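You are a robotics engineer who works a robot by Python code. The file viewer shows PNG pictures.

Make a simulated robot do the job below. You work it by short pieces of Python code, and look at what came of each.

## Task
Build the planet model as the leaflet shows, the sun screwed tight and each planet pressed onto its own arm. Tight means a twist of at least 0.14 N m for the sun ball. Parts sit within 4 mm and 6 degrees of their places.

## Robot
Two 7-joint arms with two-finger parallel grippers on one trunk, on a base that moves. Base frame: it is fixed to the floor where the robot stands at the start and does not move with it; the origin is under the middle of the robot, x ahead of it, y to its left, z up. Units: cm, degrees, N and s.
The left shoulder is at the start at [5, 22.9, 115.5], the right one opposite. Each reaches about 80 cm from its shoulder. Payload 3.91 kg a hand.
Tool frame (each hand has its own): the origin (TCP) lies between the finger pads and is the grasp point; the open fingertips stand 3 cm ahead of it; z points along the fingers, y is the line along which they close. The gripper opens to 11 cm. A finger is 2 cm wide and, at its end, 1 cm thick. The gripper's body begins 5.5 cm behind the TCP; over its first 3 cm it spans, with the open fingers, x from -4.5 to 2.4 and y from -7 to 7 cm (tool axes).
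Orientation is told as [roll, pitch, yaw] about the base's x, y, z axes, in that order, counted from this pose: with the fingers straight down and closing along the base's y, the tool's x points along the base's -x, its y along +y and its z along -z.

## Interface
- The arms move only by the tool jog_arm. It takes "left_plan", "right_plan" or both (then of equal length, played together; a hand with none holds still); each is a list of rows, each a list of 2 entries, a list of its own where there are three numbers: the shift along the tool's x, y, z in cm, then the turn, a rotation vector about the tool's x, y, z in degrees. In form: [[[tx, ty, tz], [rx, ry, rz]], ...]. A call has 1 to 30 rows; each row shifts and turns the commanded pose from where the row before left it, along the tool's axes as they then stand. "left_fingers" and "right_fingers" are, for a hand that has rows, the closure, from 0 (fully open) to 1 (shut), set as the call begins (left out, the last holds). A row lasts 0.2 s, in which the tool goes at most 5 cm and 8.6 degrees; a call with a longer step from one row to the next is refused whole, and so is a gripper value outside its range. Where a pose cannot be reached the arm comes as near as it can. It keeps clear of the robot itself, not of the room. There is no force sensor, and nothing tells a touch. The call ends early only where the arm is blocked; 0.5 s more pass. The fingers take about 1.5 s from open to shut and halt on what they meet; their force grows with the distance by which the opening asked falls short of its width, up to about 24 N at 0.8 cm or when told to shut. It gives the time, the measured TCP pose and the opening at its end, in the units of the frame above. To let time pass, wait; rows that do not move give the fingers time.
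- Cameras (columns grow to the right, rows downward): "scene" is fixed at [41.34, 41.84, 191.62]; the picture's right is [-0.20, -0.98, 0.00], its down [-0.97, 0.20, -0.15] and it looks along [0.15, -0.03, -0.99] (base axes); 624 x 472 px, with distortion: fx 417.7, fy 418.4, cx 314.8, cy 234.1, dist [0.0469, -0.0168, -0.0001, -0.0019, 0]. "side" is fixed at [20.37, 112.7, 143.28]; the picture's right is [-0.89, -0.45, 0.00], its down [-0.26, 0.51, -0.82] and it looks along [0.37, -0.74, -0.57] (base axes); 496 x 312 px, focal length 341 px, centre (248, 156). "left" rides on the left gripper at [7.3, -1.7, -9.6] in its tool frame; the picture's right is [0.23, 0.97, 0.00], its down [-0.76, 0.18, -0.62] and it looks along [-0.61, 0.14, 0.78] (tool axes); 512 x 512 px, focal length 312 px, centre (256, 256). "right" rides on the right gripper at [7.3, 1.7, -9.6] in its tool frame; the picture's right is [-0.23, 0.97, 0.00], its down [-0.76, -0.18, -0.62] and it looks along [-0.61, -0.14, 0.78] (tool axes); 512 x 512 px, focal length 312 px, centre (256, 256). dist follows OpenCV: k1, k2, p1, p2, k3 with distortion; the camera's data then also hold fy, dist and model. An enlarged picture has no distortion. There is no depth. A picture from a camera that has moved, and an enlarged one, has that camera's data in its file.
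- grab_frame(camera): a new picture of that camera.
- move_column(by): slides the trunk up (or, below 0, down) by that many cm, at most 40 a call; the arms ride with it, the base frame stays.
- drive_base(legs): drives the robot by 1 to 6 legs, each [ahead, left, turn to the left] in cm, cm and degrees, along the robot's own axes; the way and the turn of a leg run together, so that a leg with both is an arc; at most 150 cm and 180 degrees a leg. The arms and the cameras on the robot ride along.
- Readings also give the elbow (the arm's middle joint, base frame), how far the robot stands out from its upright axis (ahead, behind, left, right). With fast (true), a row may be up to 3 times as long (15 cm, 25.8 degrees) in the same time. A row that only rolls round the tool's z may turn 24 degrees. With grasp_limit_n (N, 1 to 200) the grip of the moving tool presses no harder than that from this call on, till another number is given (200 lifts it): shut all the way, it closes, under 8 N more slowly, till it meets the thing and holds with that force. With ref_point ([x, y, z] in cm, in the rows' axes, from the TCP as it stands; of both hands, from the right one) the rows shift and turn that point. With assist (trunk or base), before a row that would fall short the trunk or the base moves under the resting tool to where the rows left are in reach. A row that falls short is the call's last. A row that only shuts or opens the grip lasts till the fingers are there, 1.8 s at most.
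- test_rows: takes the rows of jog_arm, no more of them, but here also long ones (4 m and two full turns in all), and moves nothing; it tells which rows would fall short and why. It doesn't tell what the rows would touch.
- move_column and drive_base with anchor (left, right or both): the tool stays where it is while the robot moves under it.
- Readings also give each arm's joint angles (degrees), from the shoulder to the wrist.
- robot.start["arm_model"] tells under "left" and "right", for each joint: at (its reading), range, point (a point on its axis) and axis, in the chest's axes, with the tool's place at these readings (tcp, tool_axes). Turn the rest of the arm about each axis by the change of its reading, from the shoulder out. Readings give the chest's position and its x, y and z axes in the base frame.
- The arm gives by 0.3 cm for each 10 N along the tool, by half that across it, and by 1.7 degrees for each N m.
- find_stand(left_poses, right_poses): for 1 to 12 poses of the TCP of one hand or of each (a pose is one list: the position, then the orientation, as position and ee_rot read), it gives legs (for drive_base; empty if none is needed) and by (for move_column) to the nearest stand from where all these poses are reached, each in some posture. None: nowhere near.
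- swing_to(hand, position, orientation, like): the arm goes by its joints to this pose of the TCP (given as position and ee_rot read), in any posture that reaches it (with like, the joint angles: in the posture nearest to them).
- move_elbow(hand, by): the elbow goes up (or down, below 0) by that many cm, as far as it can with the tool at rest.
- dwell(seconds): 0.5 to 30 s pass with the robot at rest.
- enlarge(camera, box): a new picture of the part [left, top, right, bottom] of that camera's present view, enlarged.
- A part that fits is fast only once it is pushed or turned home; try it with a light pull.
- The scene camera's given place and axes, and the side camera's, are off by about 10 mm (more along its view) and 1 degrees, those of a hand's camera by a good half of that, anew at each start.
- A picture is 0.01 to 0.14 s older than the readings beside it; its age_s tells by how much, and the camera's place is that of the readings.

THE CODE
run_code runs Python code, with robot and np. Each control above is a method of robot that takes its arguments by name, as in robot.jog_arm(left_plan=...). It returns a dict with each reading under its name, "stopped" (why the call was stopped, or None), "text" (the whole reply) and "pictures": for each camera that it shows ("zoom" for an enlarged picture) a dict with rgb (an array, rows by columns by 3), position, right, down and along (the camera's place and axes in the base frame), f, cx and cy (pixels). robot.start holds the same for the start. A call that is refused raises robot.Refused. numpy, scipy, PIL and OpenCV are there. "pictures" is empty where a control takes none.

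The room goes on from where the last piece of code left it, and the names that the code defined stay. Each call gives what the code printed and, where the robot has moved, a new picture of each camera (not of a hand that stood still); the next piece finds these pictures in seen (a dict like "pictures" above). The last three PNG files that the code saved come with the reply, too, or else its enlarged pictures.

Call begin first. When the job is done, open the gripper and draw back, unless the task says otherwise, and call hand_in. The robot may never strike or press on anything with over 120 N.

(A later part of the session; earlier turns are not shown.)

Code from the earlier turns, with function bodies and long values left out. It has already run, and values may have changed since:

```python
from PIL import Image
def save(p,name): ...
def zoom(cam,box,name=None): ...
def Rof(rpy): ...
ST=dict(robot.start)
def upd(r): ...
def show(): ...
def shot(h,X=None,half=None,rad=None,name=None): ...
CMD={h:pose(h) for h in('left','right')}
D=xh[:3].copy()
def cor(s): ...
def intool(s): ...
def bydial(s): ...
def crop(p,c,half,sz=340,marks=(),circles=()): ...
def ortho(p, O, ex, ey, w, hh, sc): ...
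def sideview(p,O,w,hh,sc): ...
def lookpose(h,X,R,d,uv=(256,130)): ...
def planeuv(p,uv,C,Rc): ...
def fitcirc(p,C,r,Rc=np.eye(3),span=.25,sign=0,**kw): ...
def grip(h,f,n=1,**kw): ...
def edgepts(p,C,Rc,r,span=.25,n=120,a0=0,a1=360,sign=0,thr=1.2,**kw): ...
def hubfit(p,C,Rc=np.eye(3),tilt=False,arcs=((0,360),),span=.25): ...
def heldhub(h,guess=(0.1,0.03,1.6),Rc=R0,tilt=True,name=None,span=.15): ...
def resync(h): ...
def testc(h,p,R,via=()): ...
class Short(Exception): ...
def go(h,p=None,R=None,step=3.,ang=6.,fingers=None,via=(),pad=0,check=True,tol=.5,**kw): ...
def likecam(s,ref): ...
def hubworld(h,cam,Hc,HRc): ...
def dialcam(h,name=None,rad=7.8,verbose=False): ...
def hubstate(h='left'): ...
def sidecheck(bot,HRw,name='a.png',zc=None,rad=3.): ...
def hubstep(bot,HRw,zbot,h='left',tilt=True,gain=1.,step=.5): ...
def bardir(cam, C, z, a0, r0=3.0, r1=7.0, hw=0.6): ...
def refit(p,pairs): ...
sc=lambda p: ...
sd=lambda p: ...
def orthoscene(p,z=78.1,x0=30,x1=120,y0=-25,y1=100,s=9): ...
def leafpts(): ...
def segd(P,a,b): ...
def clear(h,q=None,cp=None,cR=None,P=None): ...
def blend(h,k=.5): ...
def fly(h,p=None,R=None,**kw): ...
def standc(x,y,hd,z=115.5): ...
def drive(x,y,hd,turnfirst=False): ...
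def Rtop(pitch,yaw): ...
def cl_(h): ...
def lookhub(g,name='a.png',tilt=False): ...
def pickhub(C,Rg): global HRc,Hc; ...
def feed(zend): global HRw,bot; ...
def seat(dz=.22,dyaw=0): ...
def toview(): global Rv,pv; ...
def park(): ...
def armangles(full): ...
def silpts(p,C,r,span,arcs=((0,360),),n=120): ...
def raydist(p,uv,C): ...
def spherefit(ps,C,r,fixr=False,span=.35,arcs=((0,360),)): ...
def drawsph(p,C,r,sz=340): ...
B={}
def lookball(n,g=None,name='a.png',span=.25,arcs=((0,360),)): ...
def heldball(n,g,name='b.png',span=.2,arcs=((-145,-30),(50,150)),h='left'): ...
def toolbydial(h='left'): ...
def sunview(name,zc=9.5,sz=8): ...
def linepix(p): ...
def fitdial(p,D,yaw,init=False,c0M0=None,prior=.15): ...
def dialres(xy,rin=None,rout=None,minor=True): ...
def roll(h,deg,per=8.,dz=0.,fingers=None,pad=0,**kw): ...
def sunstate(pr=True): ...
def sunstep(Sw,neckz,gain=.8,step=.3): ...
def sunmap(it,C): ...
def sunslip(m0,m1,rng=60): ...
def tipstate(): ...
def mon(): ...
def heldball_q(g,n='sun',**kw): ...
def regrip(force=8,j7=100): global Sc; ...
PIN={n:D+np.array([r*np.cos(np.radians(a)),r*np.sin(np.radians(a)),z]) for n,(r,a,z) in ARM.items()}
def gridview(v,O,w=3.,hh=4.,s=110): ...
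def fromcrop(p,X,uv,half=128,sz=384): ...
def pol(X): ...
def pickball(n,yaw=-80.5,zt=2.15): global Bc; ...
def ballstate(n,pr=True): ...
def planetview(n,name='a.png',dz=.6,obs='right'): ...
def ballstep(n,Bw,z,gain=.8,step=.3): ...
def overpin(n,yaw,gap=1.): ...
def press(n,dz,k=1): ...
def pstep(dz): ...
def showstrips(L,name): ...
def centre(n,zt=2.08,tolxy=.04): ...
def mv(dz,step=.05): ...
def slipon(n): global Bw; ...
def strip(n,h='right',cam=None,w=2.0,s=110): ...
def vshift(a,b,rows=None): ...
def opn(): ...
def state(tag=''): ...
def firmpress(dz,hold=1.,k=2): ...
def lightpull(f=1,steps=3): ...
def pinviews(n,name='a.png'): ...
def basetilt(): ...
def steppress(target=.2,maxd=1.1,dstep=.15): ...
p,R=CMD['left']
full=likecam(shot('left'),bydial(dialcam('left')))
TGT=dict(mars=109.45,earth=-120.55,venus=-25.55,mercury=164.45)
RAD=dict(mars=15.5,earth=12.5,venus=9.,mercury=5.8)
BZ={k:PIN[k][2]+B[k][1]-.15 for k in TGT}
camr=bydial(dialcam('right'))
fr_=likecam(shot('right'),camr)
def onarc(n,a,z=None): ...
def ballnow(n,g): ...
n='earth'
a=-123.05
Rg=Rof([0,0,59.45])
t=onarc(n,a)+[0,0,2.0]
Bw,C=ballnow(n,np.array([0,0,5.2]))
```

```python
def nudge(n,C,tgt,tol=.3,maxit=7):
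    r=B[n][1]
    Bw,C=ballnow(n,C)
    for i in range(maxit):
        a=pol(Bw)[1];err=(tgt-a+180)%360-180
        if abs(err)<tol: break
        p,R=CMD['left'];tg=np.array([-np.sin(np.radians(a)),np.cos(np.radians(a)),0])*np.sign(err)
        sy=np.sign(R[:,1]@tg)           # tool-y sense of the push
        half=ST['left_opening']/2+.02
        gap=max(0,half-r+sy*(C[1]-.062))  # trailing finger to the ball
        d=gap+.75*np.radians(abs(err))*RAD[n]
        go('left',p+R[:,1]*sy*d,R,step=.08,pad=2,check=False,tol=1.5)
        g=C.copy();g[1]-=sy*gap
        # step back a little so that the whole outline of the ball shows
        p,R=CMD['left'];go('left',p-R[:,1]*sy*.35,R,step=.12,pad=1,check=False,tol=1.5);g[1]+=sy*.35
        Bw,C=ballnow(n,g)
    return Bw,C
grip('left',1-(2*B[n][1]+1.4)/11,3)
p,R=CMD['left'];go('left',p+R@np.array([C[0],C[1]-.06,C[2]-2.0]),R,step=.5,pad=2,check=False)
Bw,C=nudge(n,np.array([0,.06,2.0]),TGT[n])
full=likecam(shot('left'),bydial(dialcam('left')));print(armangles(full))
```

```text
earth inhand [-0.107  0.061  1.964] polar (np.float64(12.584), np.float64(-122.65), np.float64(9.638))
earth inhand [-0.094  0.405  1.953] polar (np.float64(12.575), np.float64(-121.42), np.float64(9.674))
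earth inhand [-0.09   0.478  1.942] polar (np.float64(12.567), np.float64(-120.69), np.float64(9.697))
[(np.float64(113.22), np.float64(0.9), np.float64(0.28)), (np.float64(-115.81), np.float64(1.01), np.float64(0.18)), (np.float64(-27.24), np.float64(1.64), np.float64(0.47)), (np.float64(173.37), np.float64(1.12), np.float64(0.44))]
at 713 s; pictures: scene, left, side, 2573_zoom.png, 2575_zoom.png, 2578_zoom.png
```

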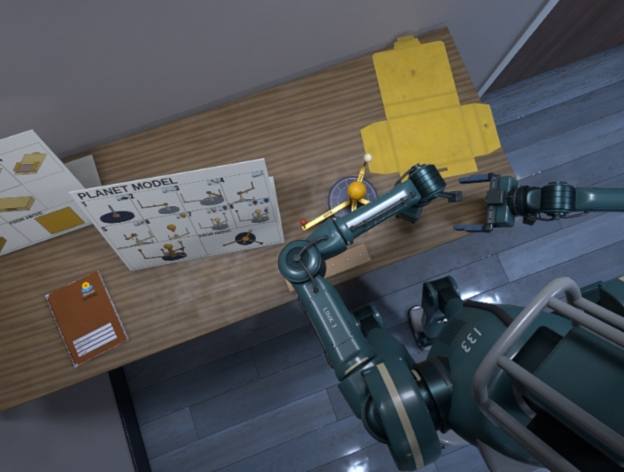

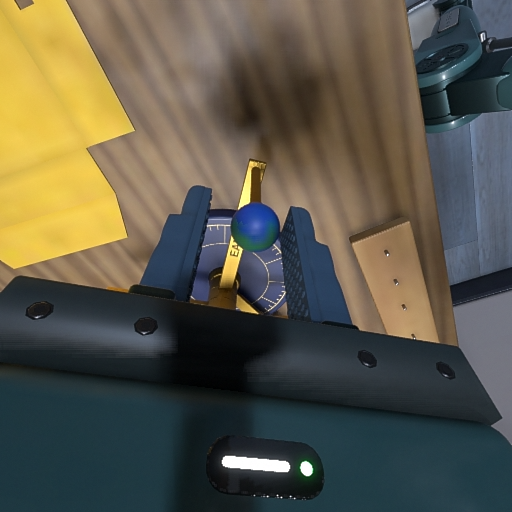

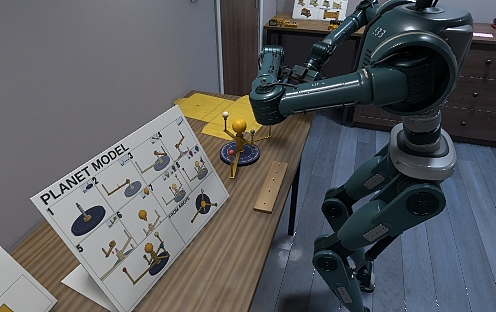

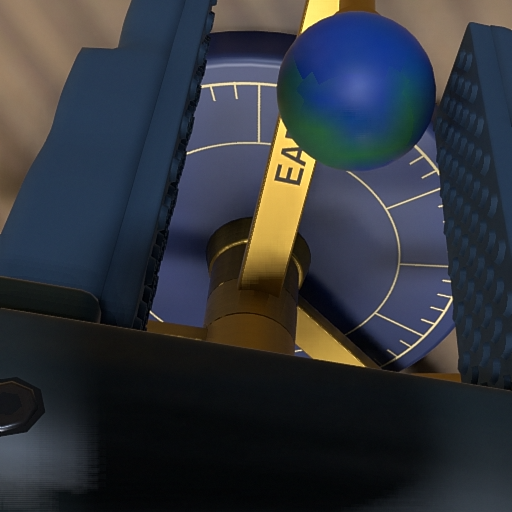

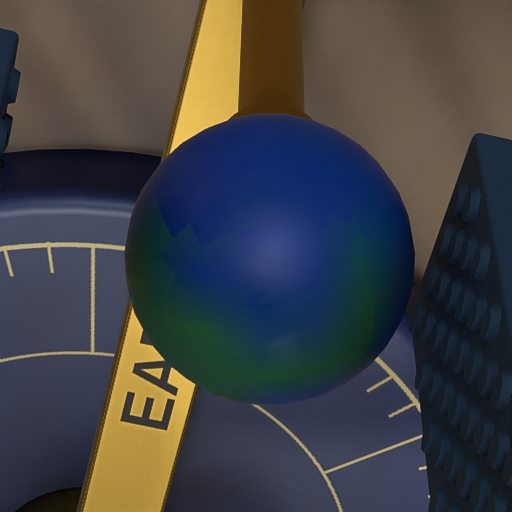

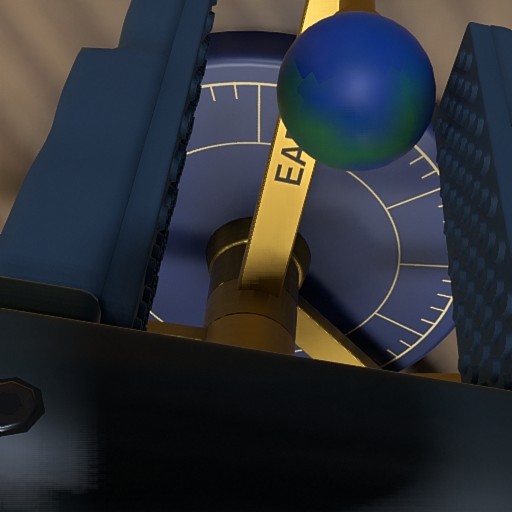

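```python
def leave(C):
    p,R=CMD['left'];go('left',p+R[:,1]*(C[1]-.06),R,step=.15,pad=1,check=False,tol=1.5,fingers=1-(2*B[n][1]+2.4)/11)
    grip('left',1-(2*B[n][1]+2.4)/11,2)
    p,R=CMD['left'];go('left',np.r_[p[:2],98],R,step=1.,check=False,tol=1.5)
def survey():
    fly('left',np.array([67.7,27.9,99.]),Rof([0,0,-7]));grip('left',0.,3)
    full=likecam(shot('left'),bydial(dialcam('left')));A=armangles(full)
    for k,v in zip(('mars','earth','venus','mercury'),A): print(k,[float(x) for x in v],'err',round(v[0]-TGT[k],2))
    return dict(zip(('mars','earth','venus','mercury'),[v[0] for v in A]))
leave(C);ANG=survey()
```

```text
mars [110.04, 1.2, 1.0] err 0.59
earth [-121.34, 1.16, 0.95] err -0.79
venus [-28.45, 1.2, 0.78] err -2.9
mercury [163.55, 1.2, 0.72] err -0.9
at 720 s; pictures: scene, left, side, 2589_zoom.png
```

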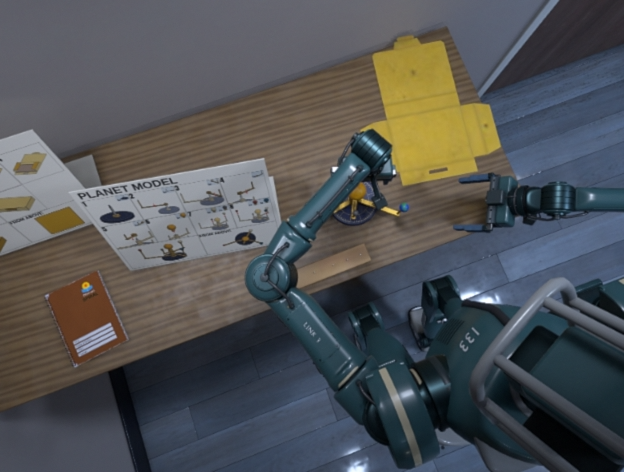

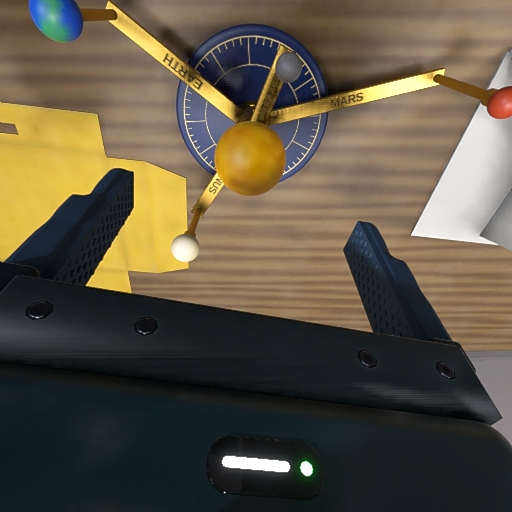

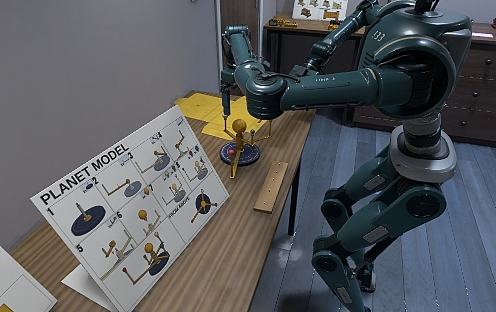

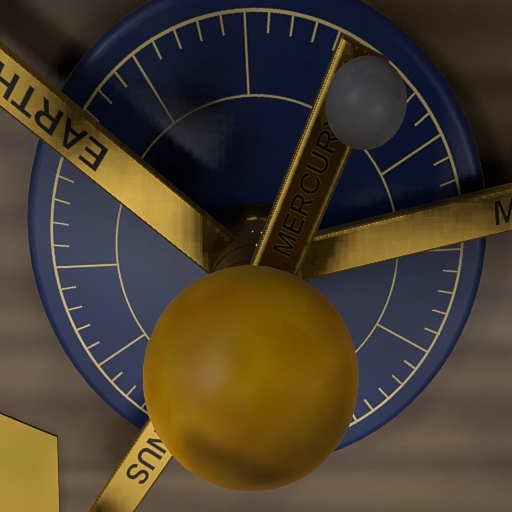

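```python
n='venus';a=ANG[n];Rg=Rof([0,0,-25.55]);t=onarc(n,a)+[0,0,2.0]
grip('left',1-(2*B[n][1]+2.4)/11,3)
fly('left',np.r_[t[:2],97.5],Rg,step=2.5,pad=2)
fly('left',t+[0,0,3.2],Rg,step=1,pad=2);show();cl_('left')
Bw,C=ballnow(n,np.array([0,0,5.2]))
```

```text
t 728.3 base [20.51, 11.33, 9.3] chest [20.46, 11.54, 115.24] out [61.4, 29.5, 31.7, 58.8]
  left [75.37, 23.38, 94.84] [0.0, 0.0, -25.8] open 4.7 q [84.1, 7.5, -82.0, 59.3, 81.3, -93.2, 15.8] elb [51.73, 42.11, 112.12]
  right [58.52, 1.84, 91.74] [0.1, -46.1, 69.6] open 10.97 q [87.6, 74.8, -112.7, 135.6, -114.3, 27.4, -172.7] elb [44.0, -37.81, 114.07]
left clear {'upper': 18.5, 'fore': 16.1, 'wrist': 18.7, 'body': 17.4, 'cam': 20.6, 'wall': 25.4} q [84.1, 7.5, -82.0, 59.3, 81.3, -93.2, 15.8]
venus inhand [-0.072  0.018  5.364] polar (np.float64(9.172), np.float64(-29.4), np.float64(9.85))
at 728 s; pictures: scene, left, side, 2599_zoom.png, 2601_zoom.png
```

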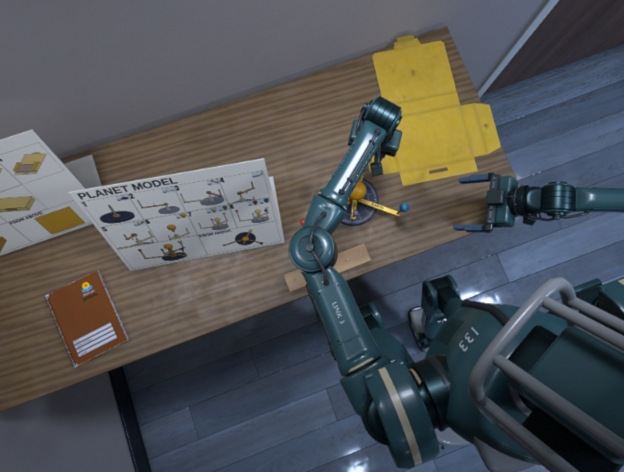

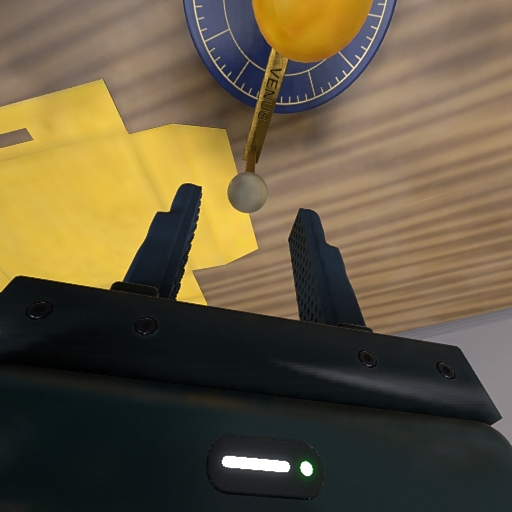

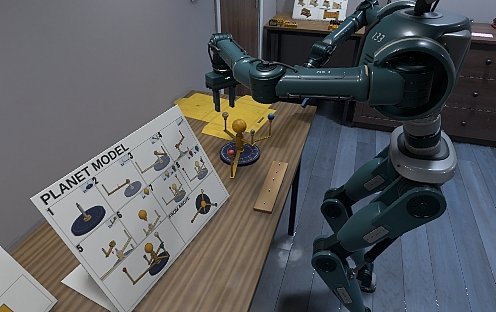

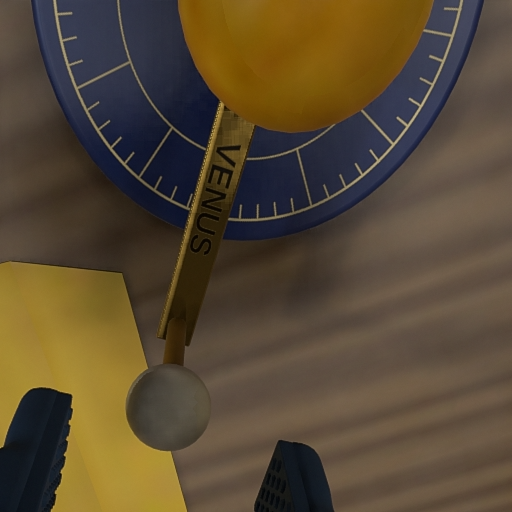

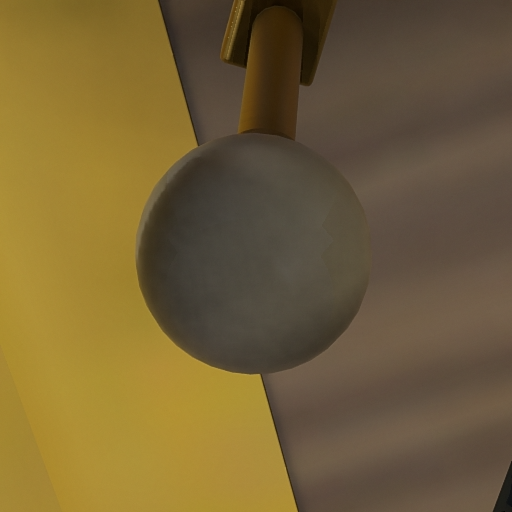

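```python
grip('left',1-(2*B[n][1]+1.4)/11,3)
p,R=CMD['left'];go('left',p+R@np.array([C[0],C[1]-.06,C[2]-2.3]),R,step=.5,pad=2,check=False)
Bw,C=ballnow(n,np.array([0,.06,2.3]));print(toolbydial()[2]['corr'])
```

```text
venus inhand [-0.003 -0.056  2.226] polar (np.float64(9.162), np.float64(-29.35), np.float64(9.897))
[ 0.011 -0.089  0.036  0.285  0.167  0.18 ]
at 731 s; pictures: scene, left, side, 2606_zoom.png, 2608_zoom.png, 2610_zoom.png
```

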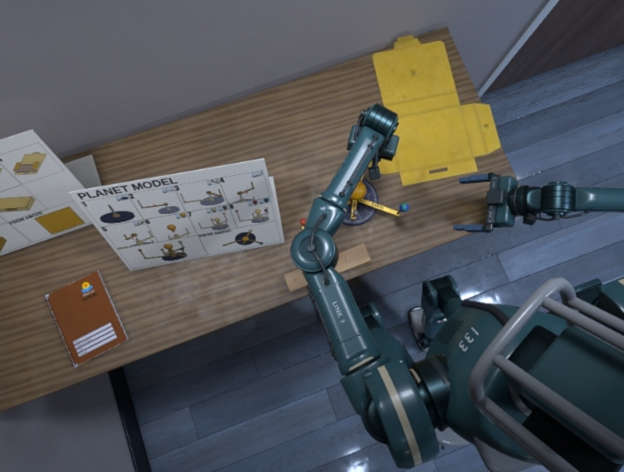

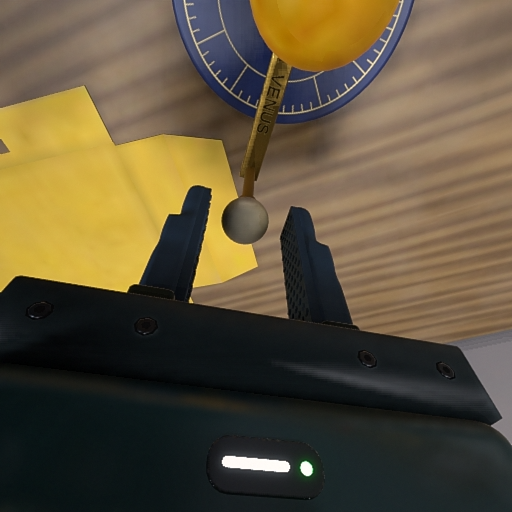

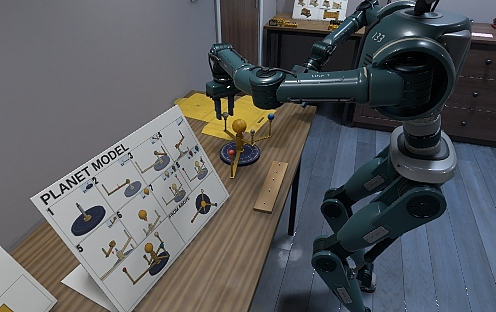

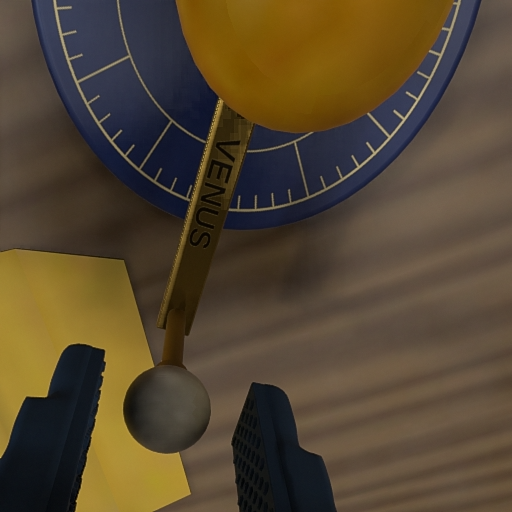

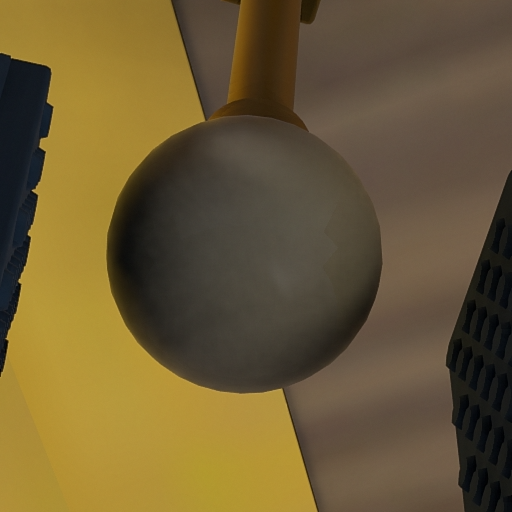

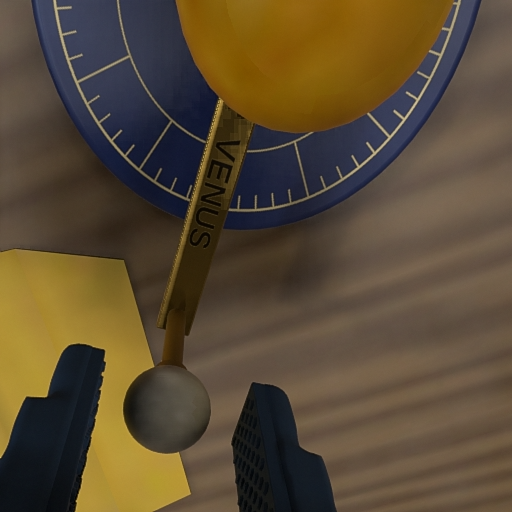

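```python
Bw,C=nudge(n,C,TGT[n]-.2,tol=.4)
leave(C);ANG=survey()
```

```text
venus inhand [-0.004 -0.056  2.227] polar (np.float64(9.162), np.float64(-29.36), np.float64(9.895))
venus inhand [-0.058 -0.358  2.286] polar (np.float64(9.172), np.float64(-26.79), np.float64(9.871))
venus inhand [-0.046 -0.351  2.195] polar (np.float64(9.174), np.float64(-26.2), np.float64(9.874))
venus inhand [-0.064 -0.276  2.353] polar (np.float64(9.161), np.float64(-25.67), np.float64(9.876))
mars [110.17, 1.2, 1.0] err 0.72
earth [-120.56, 1.18, 1.0] err -0.01
venus [-24.94, 1.2, 0.78] err 0.61
mercury [166.62, 1.22, 0.78] err 2.17
at 747 s; pictures: scene, left, side, 2631_zoom.png, 2633_zoom.png, 2643_zoom.png
```

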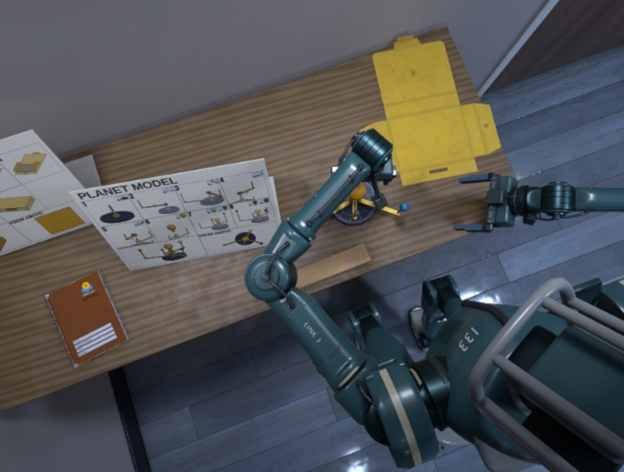

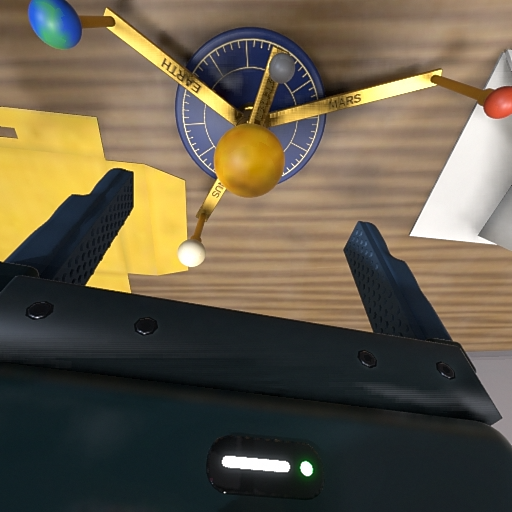

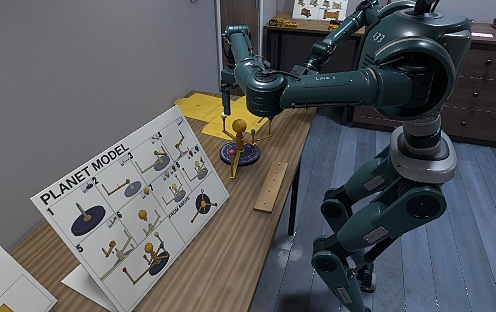

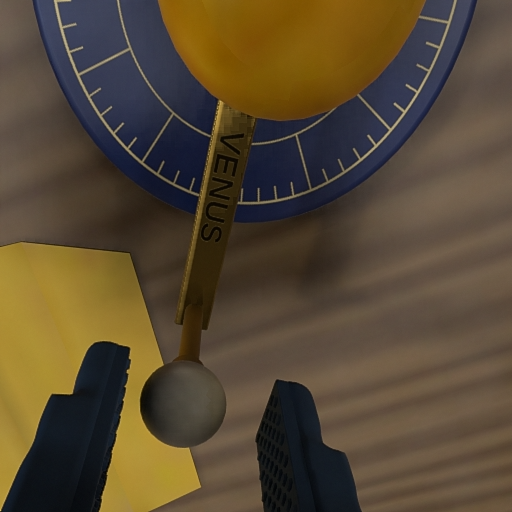

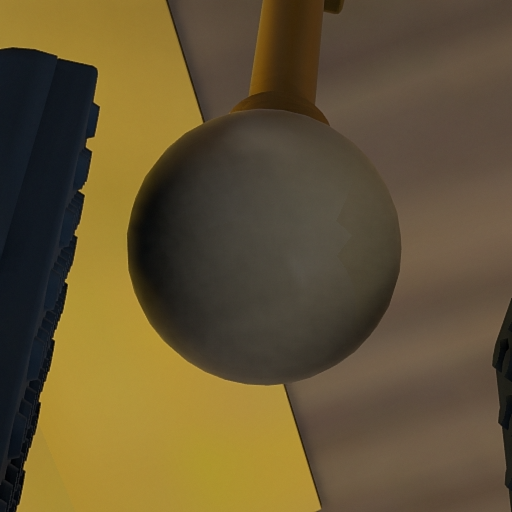

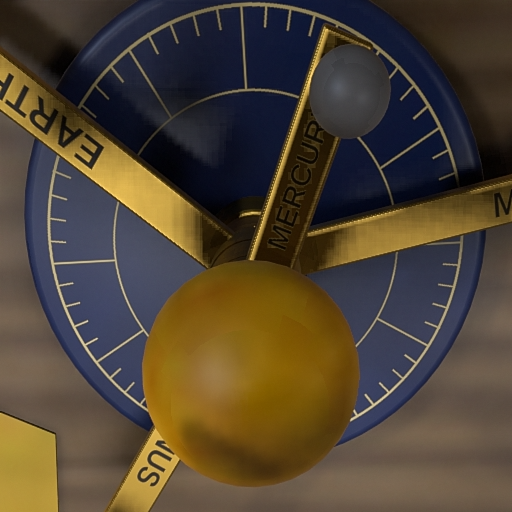

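```python
n='mercury';a=ANG[n];Rg=Rof([0,0,-14.5]);t=onarc(n,a)+[0,0,2.3]
grip('left',1-(2*B[n][1]+2.4)/11,3)
fly('left',np.r_[t[:2],97.5],Rg,step=2.5,pad=2)
fly('left',t+[0,0,2.9],Rg,step=1,pad=2);show();cl_('left')
Bw,C=ballnow(n,np.array([0,0,5.2]))
```

```text
t 755.2 base [20.51, 11.33, 9.3] chest [20.57, 11.35, 115.22] out [48.6, 29.5, 44.2, 58.8]
  left [61.98, 29.31, 94.47] [0.2, 0.3, -14.7] open 3.94 q [80.4, 32.9, -81.2, 103.8, 83.1, -95.5, 45.8] elb [45.53, 54.17, 110.9]
  right [58.51, 1.84, 91.74] [0.2, -46.1, 69.7] open 10.97 q [89.1, 74.7, -114.1, 135.7, -114.3, 27.1, -172.5] elb [43.8, -37.41, 114.56]
left clear {'upper': 22.3, 'fore': 17.9, 'wrist': 16.3, 'body': 14.1, 'cam': 23.3, 'wall': 38.3} q [80.4, 32.9, -81.2, 103.8, 83.1, -95.5, 45.8]
mercury inhand [-0.008 -0.042  5.02 ] polar (np.float64(5.749), np.float64(167.27), np.float64(10.021))
at 755 s; pictures: scene, left, side, 2653_zoom.png, 2655_zoom.png
```

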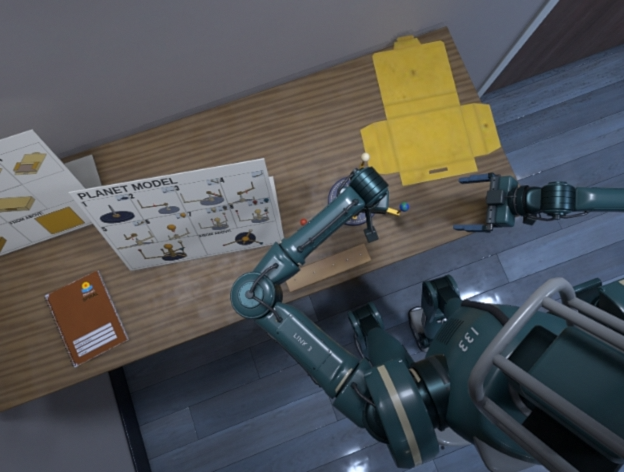

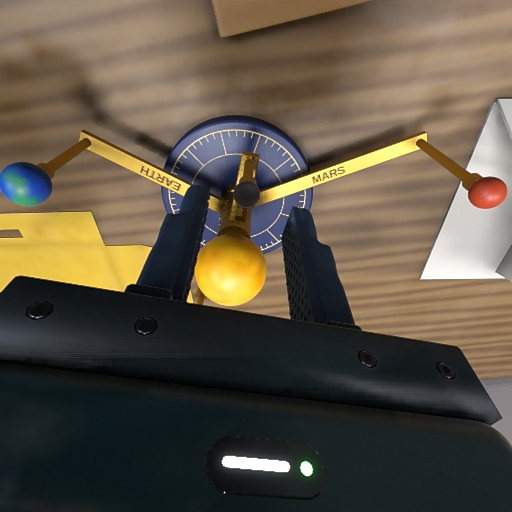

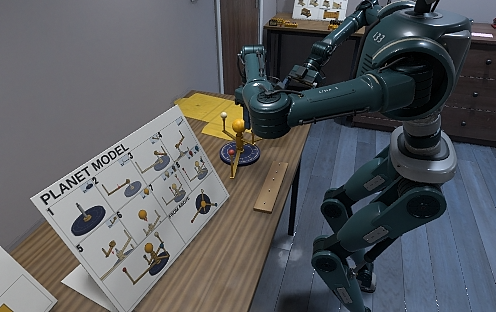

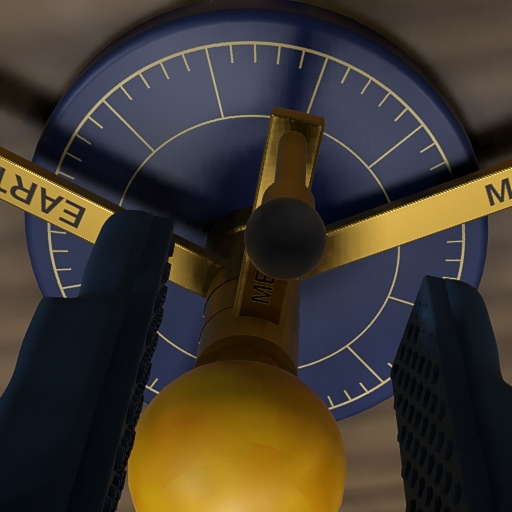

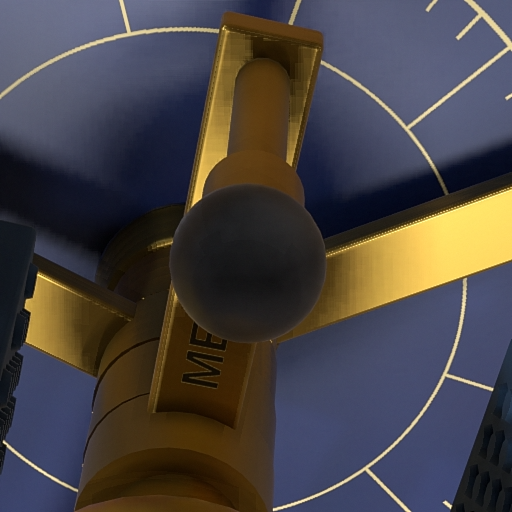

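```python
grip('left',1-(2*B[n][1]+1.4)/11,3)
p,R=CMD['left'];go('left',p+R@np.array([C[0],C[1]-.06,C[2]-2.2]),R,step=.5,pad=2,check=False)
Bw,C=nudge(n,np.array([0,.06,2.2]),TGT[n]+.2,tol=.6)
leave(C);ANG=survey()
```

```text
mercury inhand [0.125 0.068 2.274] polar (np.float64(5.763), np.float64(167.36), np.float64(10.04))
mercury inhand [ 0.116 -0.359  2.27 ] polar (np.float64(5.796), np.float64(165.76), np.float64(10.0))
mercury inhand [ 0.113 -0.358  2.308] polar (np.float64(5.799), np.float64(165.26), np.float64(9.993))
mercury inhand [ 0.179 -0.388  2.232] polar (np.float64(5.81), np.float64(164.63), np.float64(10.003))
mars [110.16, 1.2, 1.0] err 0.71
earth [-120.87, 1.18, 0.98] err -0.32
venus [-25.33, 1.2, 0.76] err 0.22
mercury [164.02, 1.2, 0.78] err -0.43
at 773 s; pictures: scene, left, side, 2678_zoom.png, 2680_zoom.png, 2690_zoom.png
```

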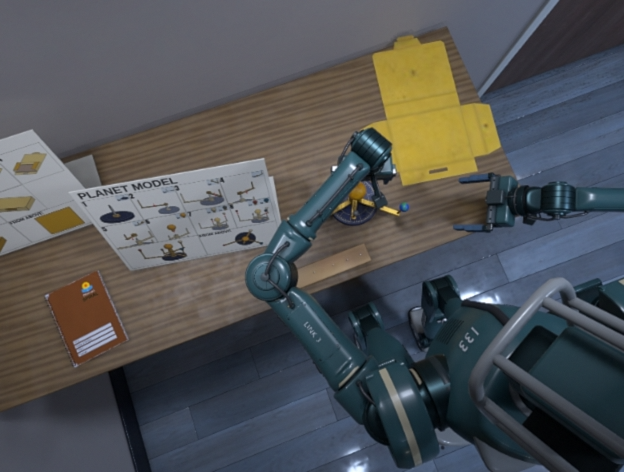

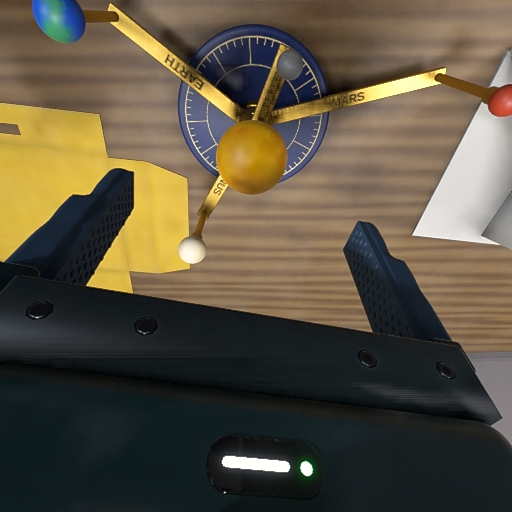

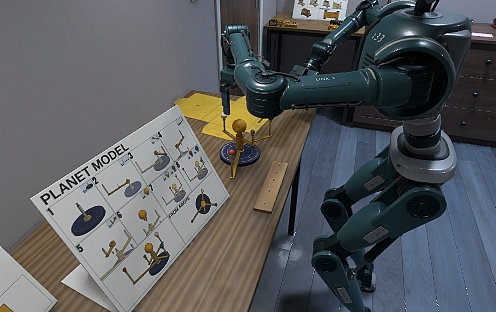

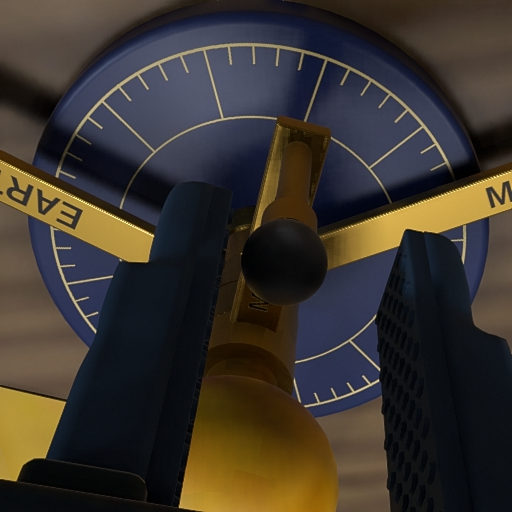

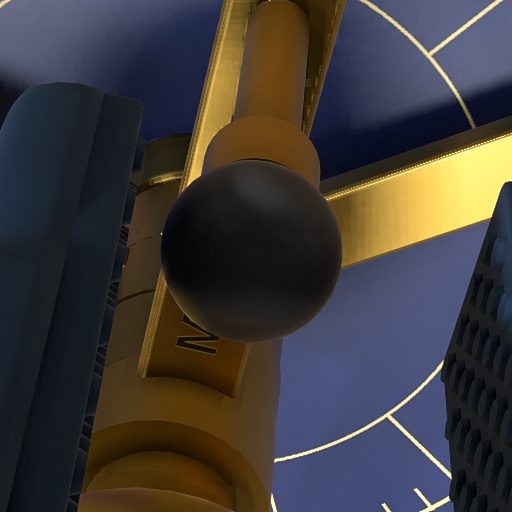

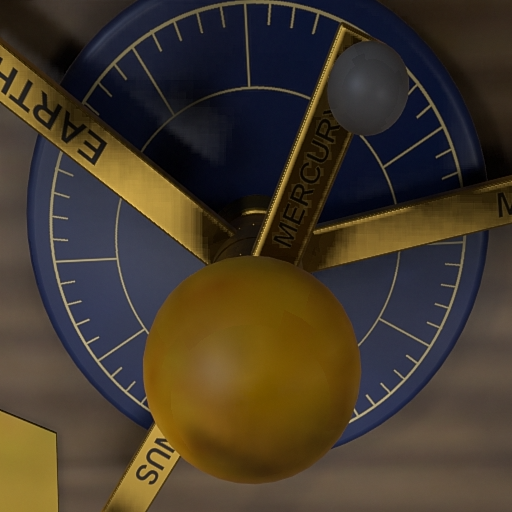

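```python
camr=bydial(dialcam('right'));caml=bydial(dialcam('left'))
ims=[]
for k in ('mercury','venus','earth','mars'):
    g=onarc(k,ANG[k]);r=B[k][1]
    vr=likecam(shot('right',g,rad=2.6),camr)
    ps=[vr]
    try: ps.append(likecam(shot('left',g,rad=r+1.2),caml))
    except Exception as e: print(e)
    C,_,m,fr=spherefit(ps,g,r,True,.3);print(k,pol(C),round(m,3),round(fr,2),'off target mm',np.round(10*(C-onarc(k,TGT[k]))[:2],1))
    ims.append(sideview(vr,C-[0,0,.8],3.,4.6,110))
Image.fromarray(np.hstack(ims)).save('a.png')
O=D+[0,0,6.];vr=likecam(shot('right',O,rad=7.5),camr);Image.fromarray(sideview(vr,O,12,15,60)).save('b.png')
O=D+[0,0,6.];vr=likecam(shot('right',O,rad=15),camr);Image.fromarray(sideview(vr,O,30,16,36)).save('c.png')
```

```text
mercury (np.float64(5.863), np.float64(164.66), np.float64(10.099)) 0.005 0.81 off target mm [-0.7 -0. ]
venus (np.float64(9.094), np.float64(-26.07), np.float64(9.974)) 0.007 0.87 off target mm [ 0.5 -1.2]
earth (np.float64(12.591), np.float64(-120.33), np.float64(9.736)) 0.007 0.77 off target mm [-0.1 -1. ]
mars (np.float64(15.66), np.float64(110.04), np.float64(9.944)) 0.007 0.88 off target mm [-2.1  1. ]
at 773 s; pictures: a.png, b.png, c.png
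```

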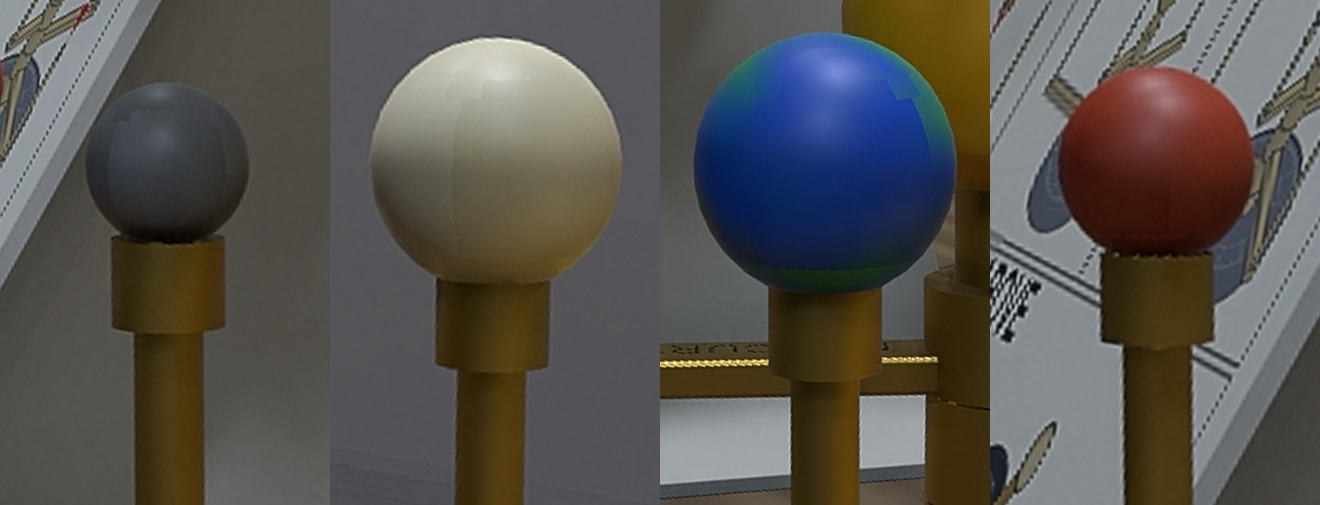

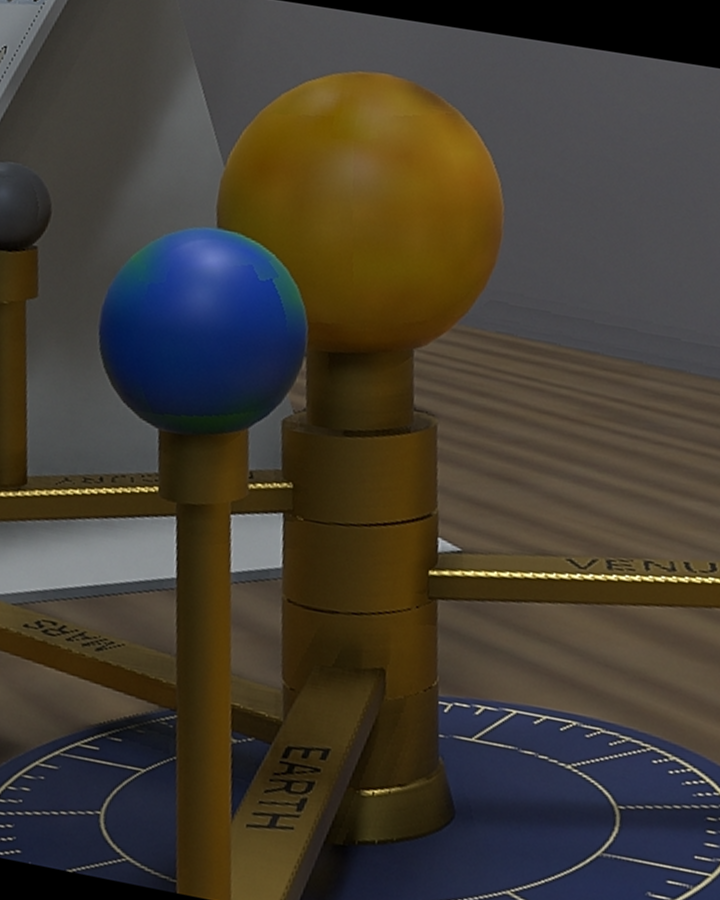

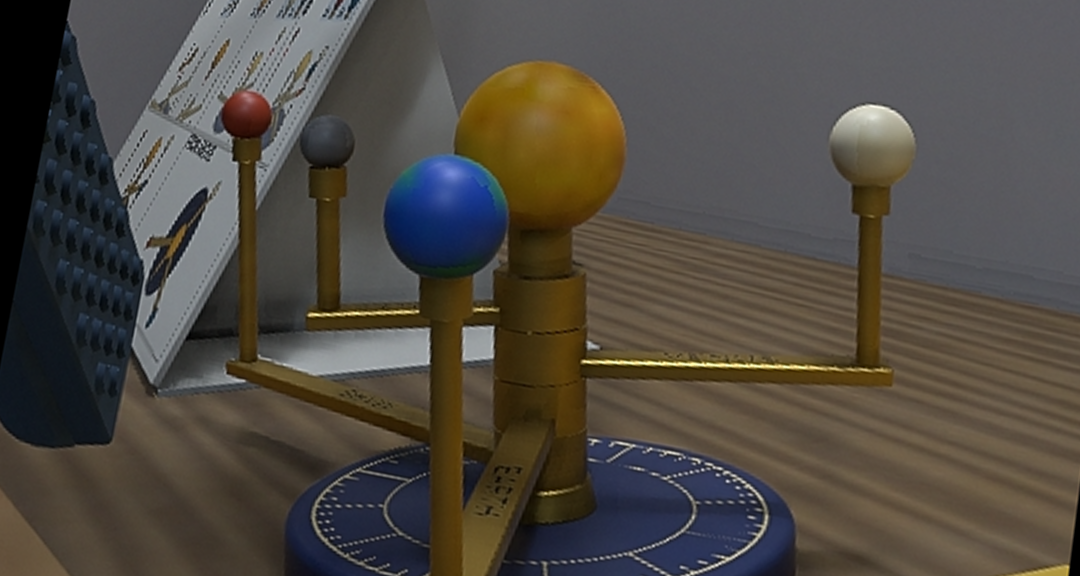

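```python
p,R=CMD['left'];fly('left',np.array([62,27.9,108.]),R,via=[(np.r_[p[:2],104],R)],step=2.5);cl_('left')
park()
fly('left',np.array([54,33,112.]),R,step=2.5);cl_('left')
upd(robot.dwell(seconds=3));show()
s0=robot.start['pictures']['scene']['rgb'];s1=robot.grab_frame(camera='scene')['pictures']['scene']['rgb']
Image.fromarray(np.hstack([s0,s1])).save('a.png')
zoom('side',[190,95,300,185],'b.png')
```

```text
left clear {'upper': 26.1, 'fore': 24.5, 'wrist': 21.9, 'body': 18.6, 'cam': 30.1, 'wall': 39.4} q [99.4, 29.6, -80.4, 99.2, 100.7, -102.2, 55.0]
left clear {'upper': 32.6, 'fore': 30.7, 'wrist': 25.5, 'body': 22.4, 'cam': 34.9, 'wall': 46.3} q [105.5, 44.8, -78.1, 116.3, 110.7, -104.6, 58.9]
t 782.8 base [20.51, 11.33, 9.3] chest [20.54, 11.46, 116.01] out [43.9, 29.5, 49.7, 59.7]
  left [53.91, 32.97, 112.06] [-0.3, -0.1, -6.9] open 10.93 q [105.5, 44.8, -78.1, 116.2, 110.7, -104.6, 58.9] elb [40.34, 58.66, 122.53]
  right [67.85, -20.05, 104.12] [-0.1, -19.9, 4.9] open 10.97 q [101.9, 84.8, -90.6, 119.3, -96.2, 84.0, -140.8] elb [38.81, -39.97, 116.91]
at 783 s; pictures: scene, right, left, side, a.png, b.png
```

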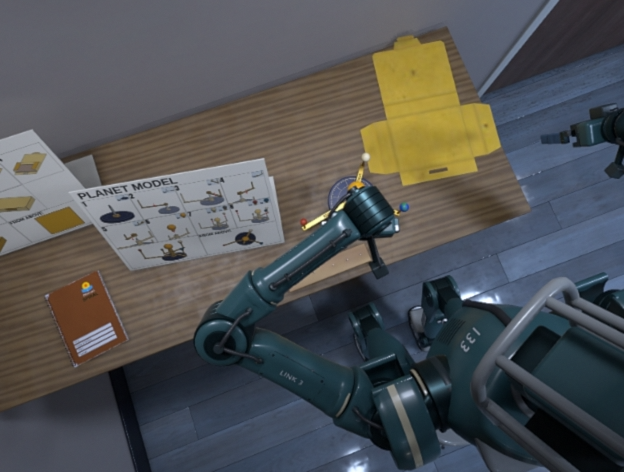

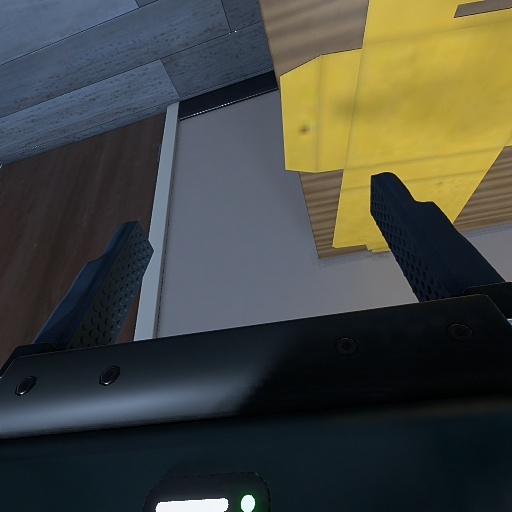

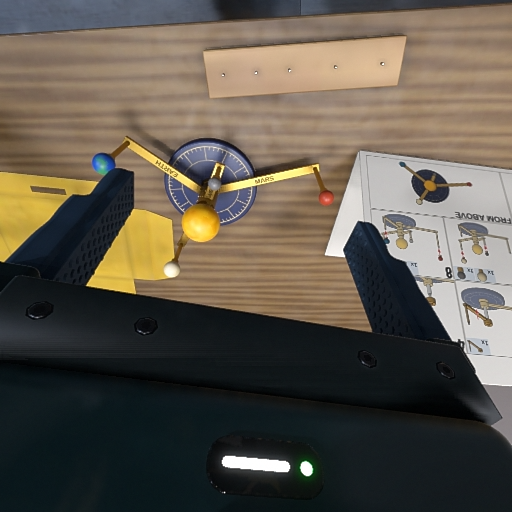

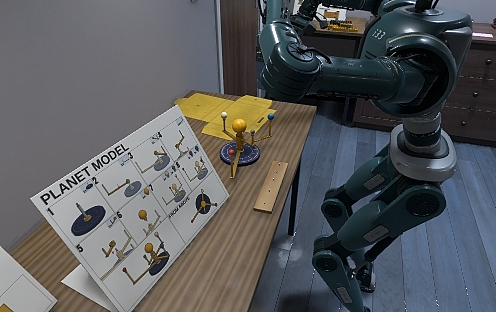

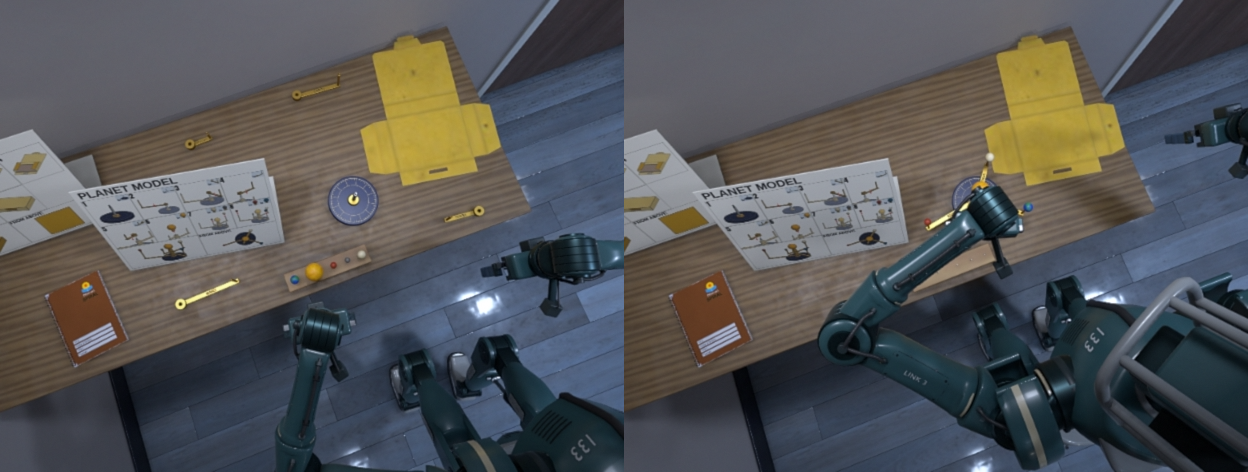

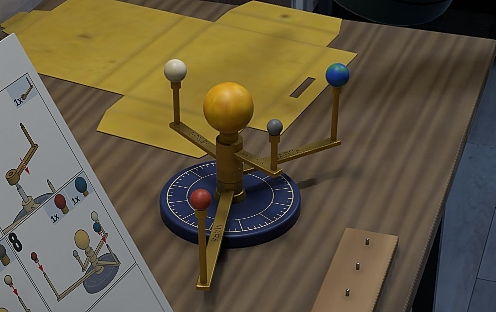

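```python
a=robot.enlarge(camera='left',box=[380,130,490,240])['pictures']['zoom']['rgb']
b=robot.enlarge(camera='left',box=[80,60,350,330])['pictures']['zoom']['rgb']
Image.fromarray(np.hstack([np.rot90(a,2),np.rot90(b,2)])).save('a.png')
full=likecam(shot('left'),bydial(dialcam('left')));print(armangles(full))
```

```text
[(np.float64(110.54), np.float64(1.41), np.float64(0.84)), (np.float64(-121.5), np.float64(1.35), np.float64(0.97)), (np.float64(-30.32), np.float64(1.76), np.float64(0.31)), (np.float64(164.56), np.float64(1.25), np.float64(0.33))]
at 783 s; pictures: a.png
```

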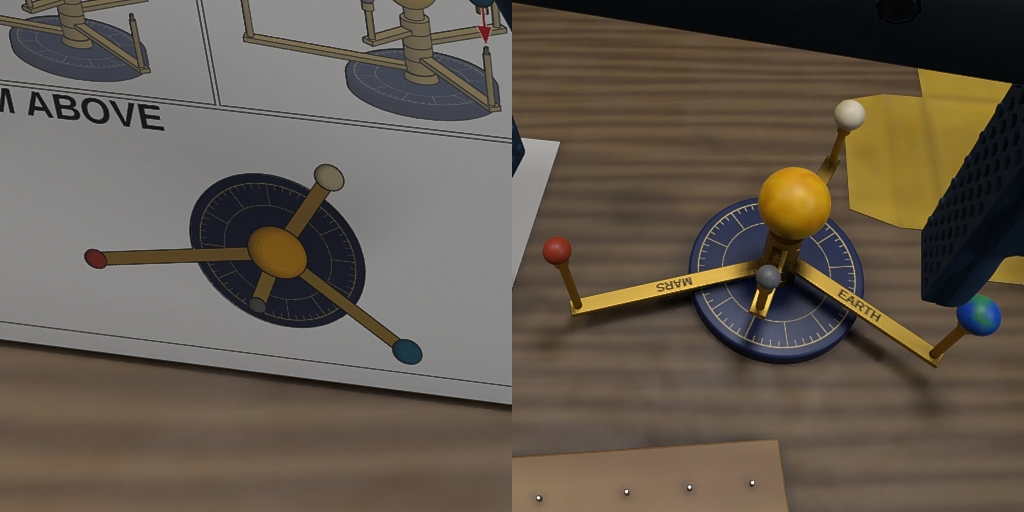

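```python
caml=bydial(dialcam('left'))
for k in ('mercury','venus','earth','mars'):
    g=onarc(k,TGT[k],D[2]+9.95);r=B[k][1];v=likecam(shot('left',g,rad=r+1.5),caml)
    C,_,m,fr=spherefit([v],g,r,True,.4);print(k,[float(x) for x in pol(C)],'target',TGT[k],round(fr,2))
zoom('side',[190,95,300,185],'b.png')
```

```text
mercury [5.815, 164.67, 10.007] target 164.45 0.94
venus [9.236, -25.98, 9.819] target -25.55 0.93
earth [12.647, -119.7, 9.488] target -120.55 0.97
mars [15.716, 109.44, 9.646] target 109.45 0.98
at 783 s; pictures: b.png
```

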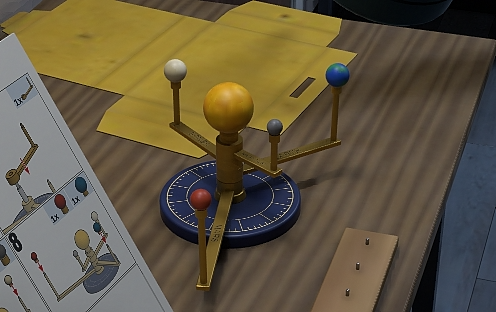

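Request:
hand_in()

```text
Handed in.
```

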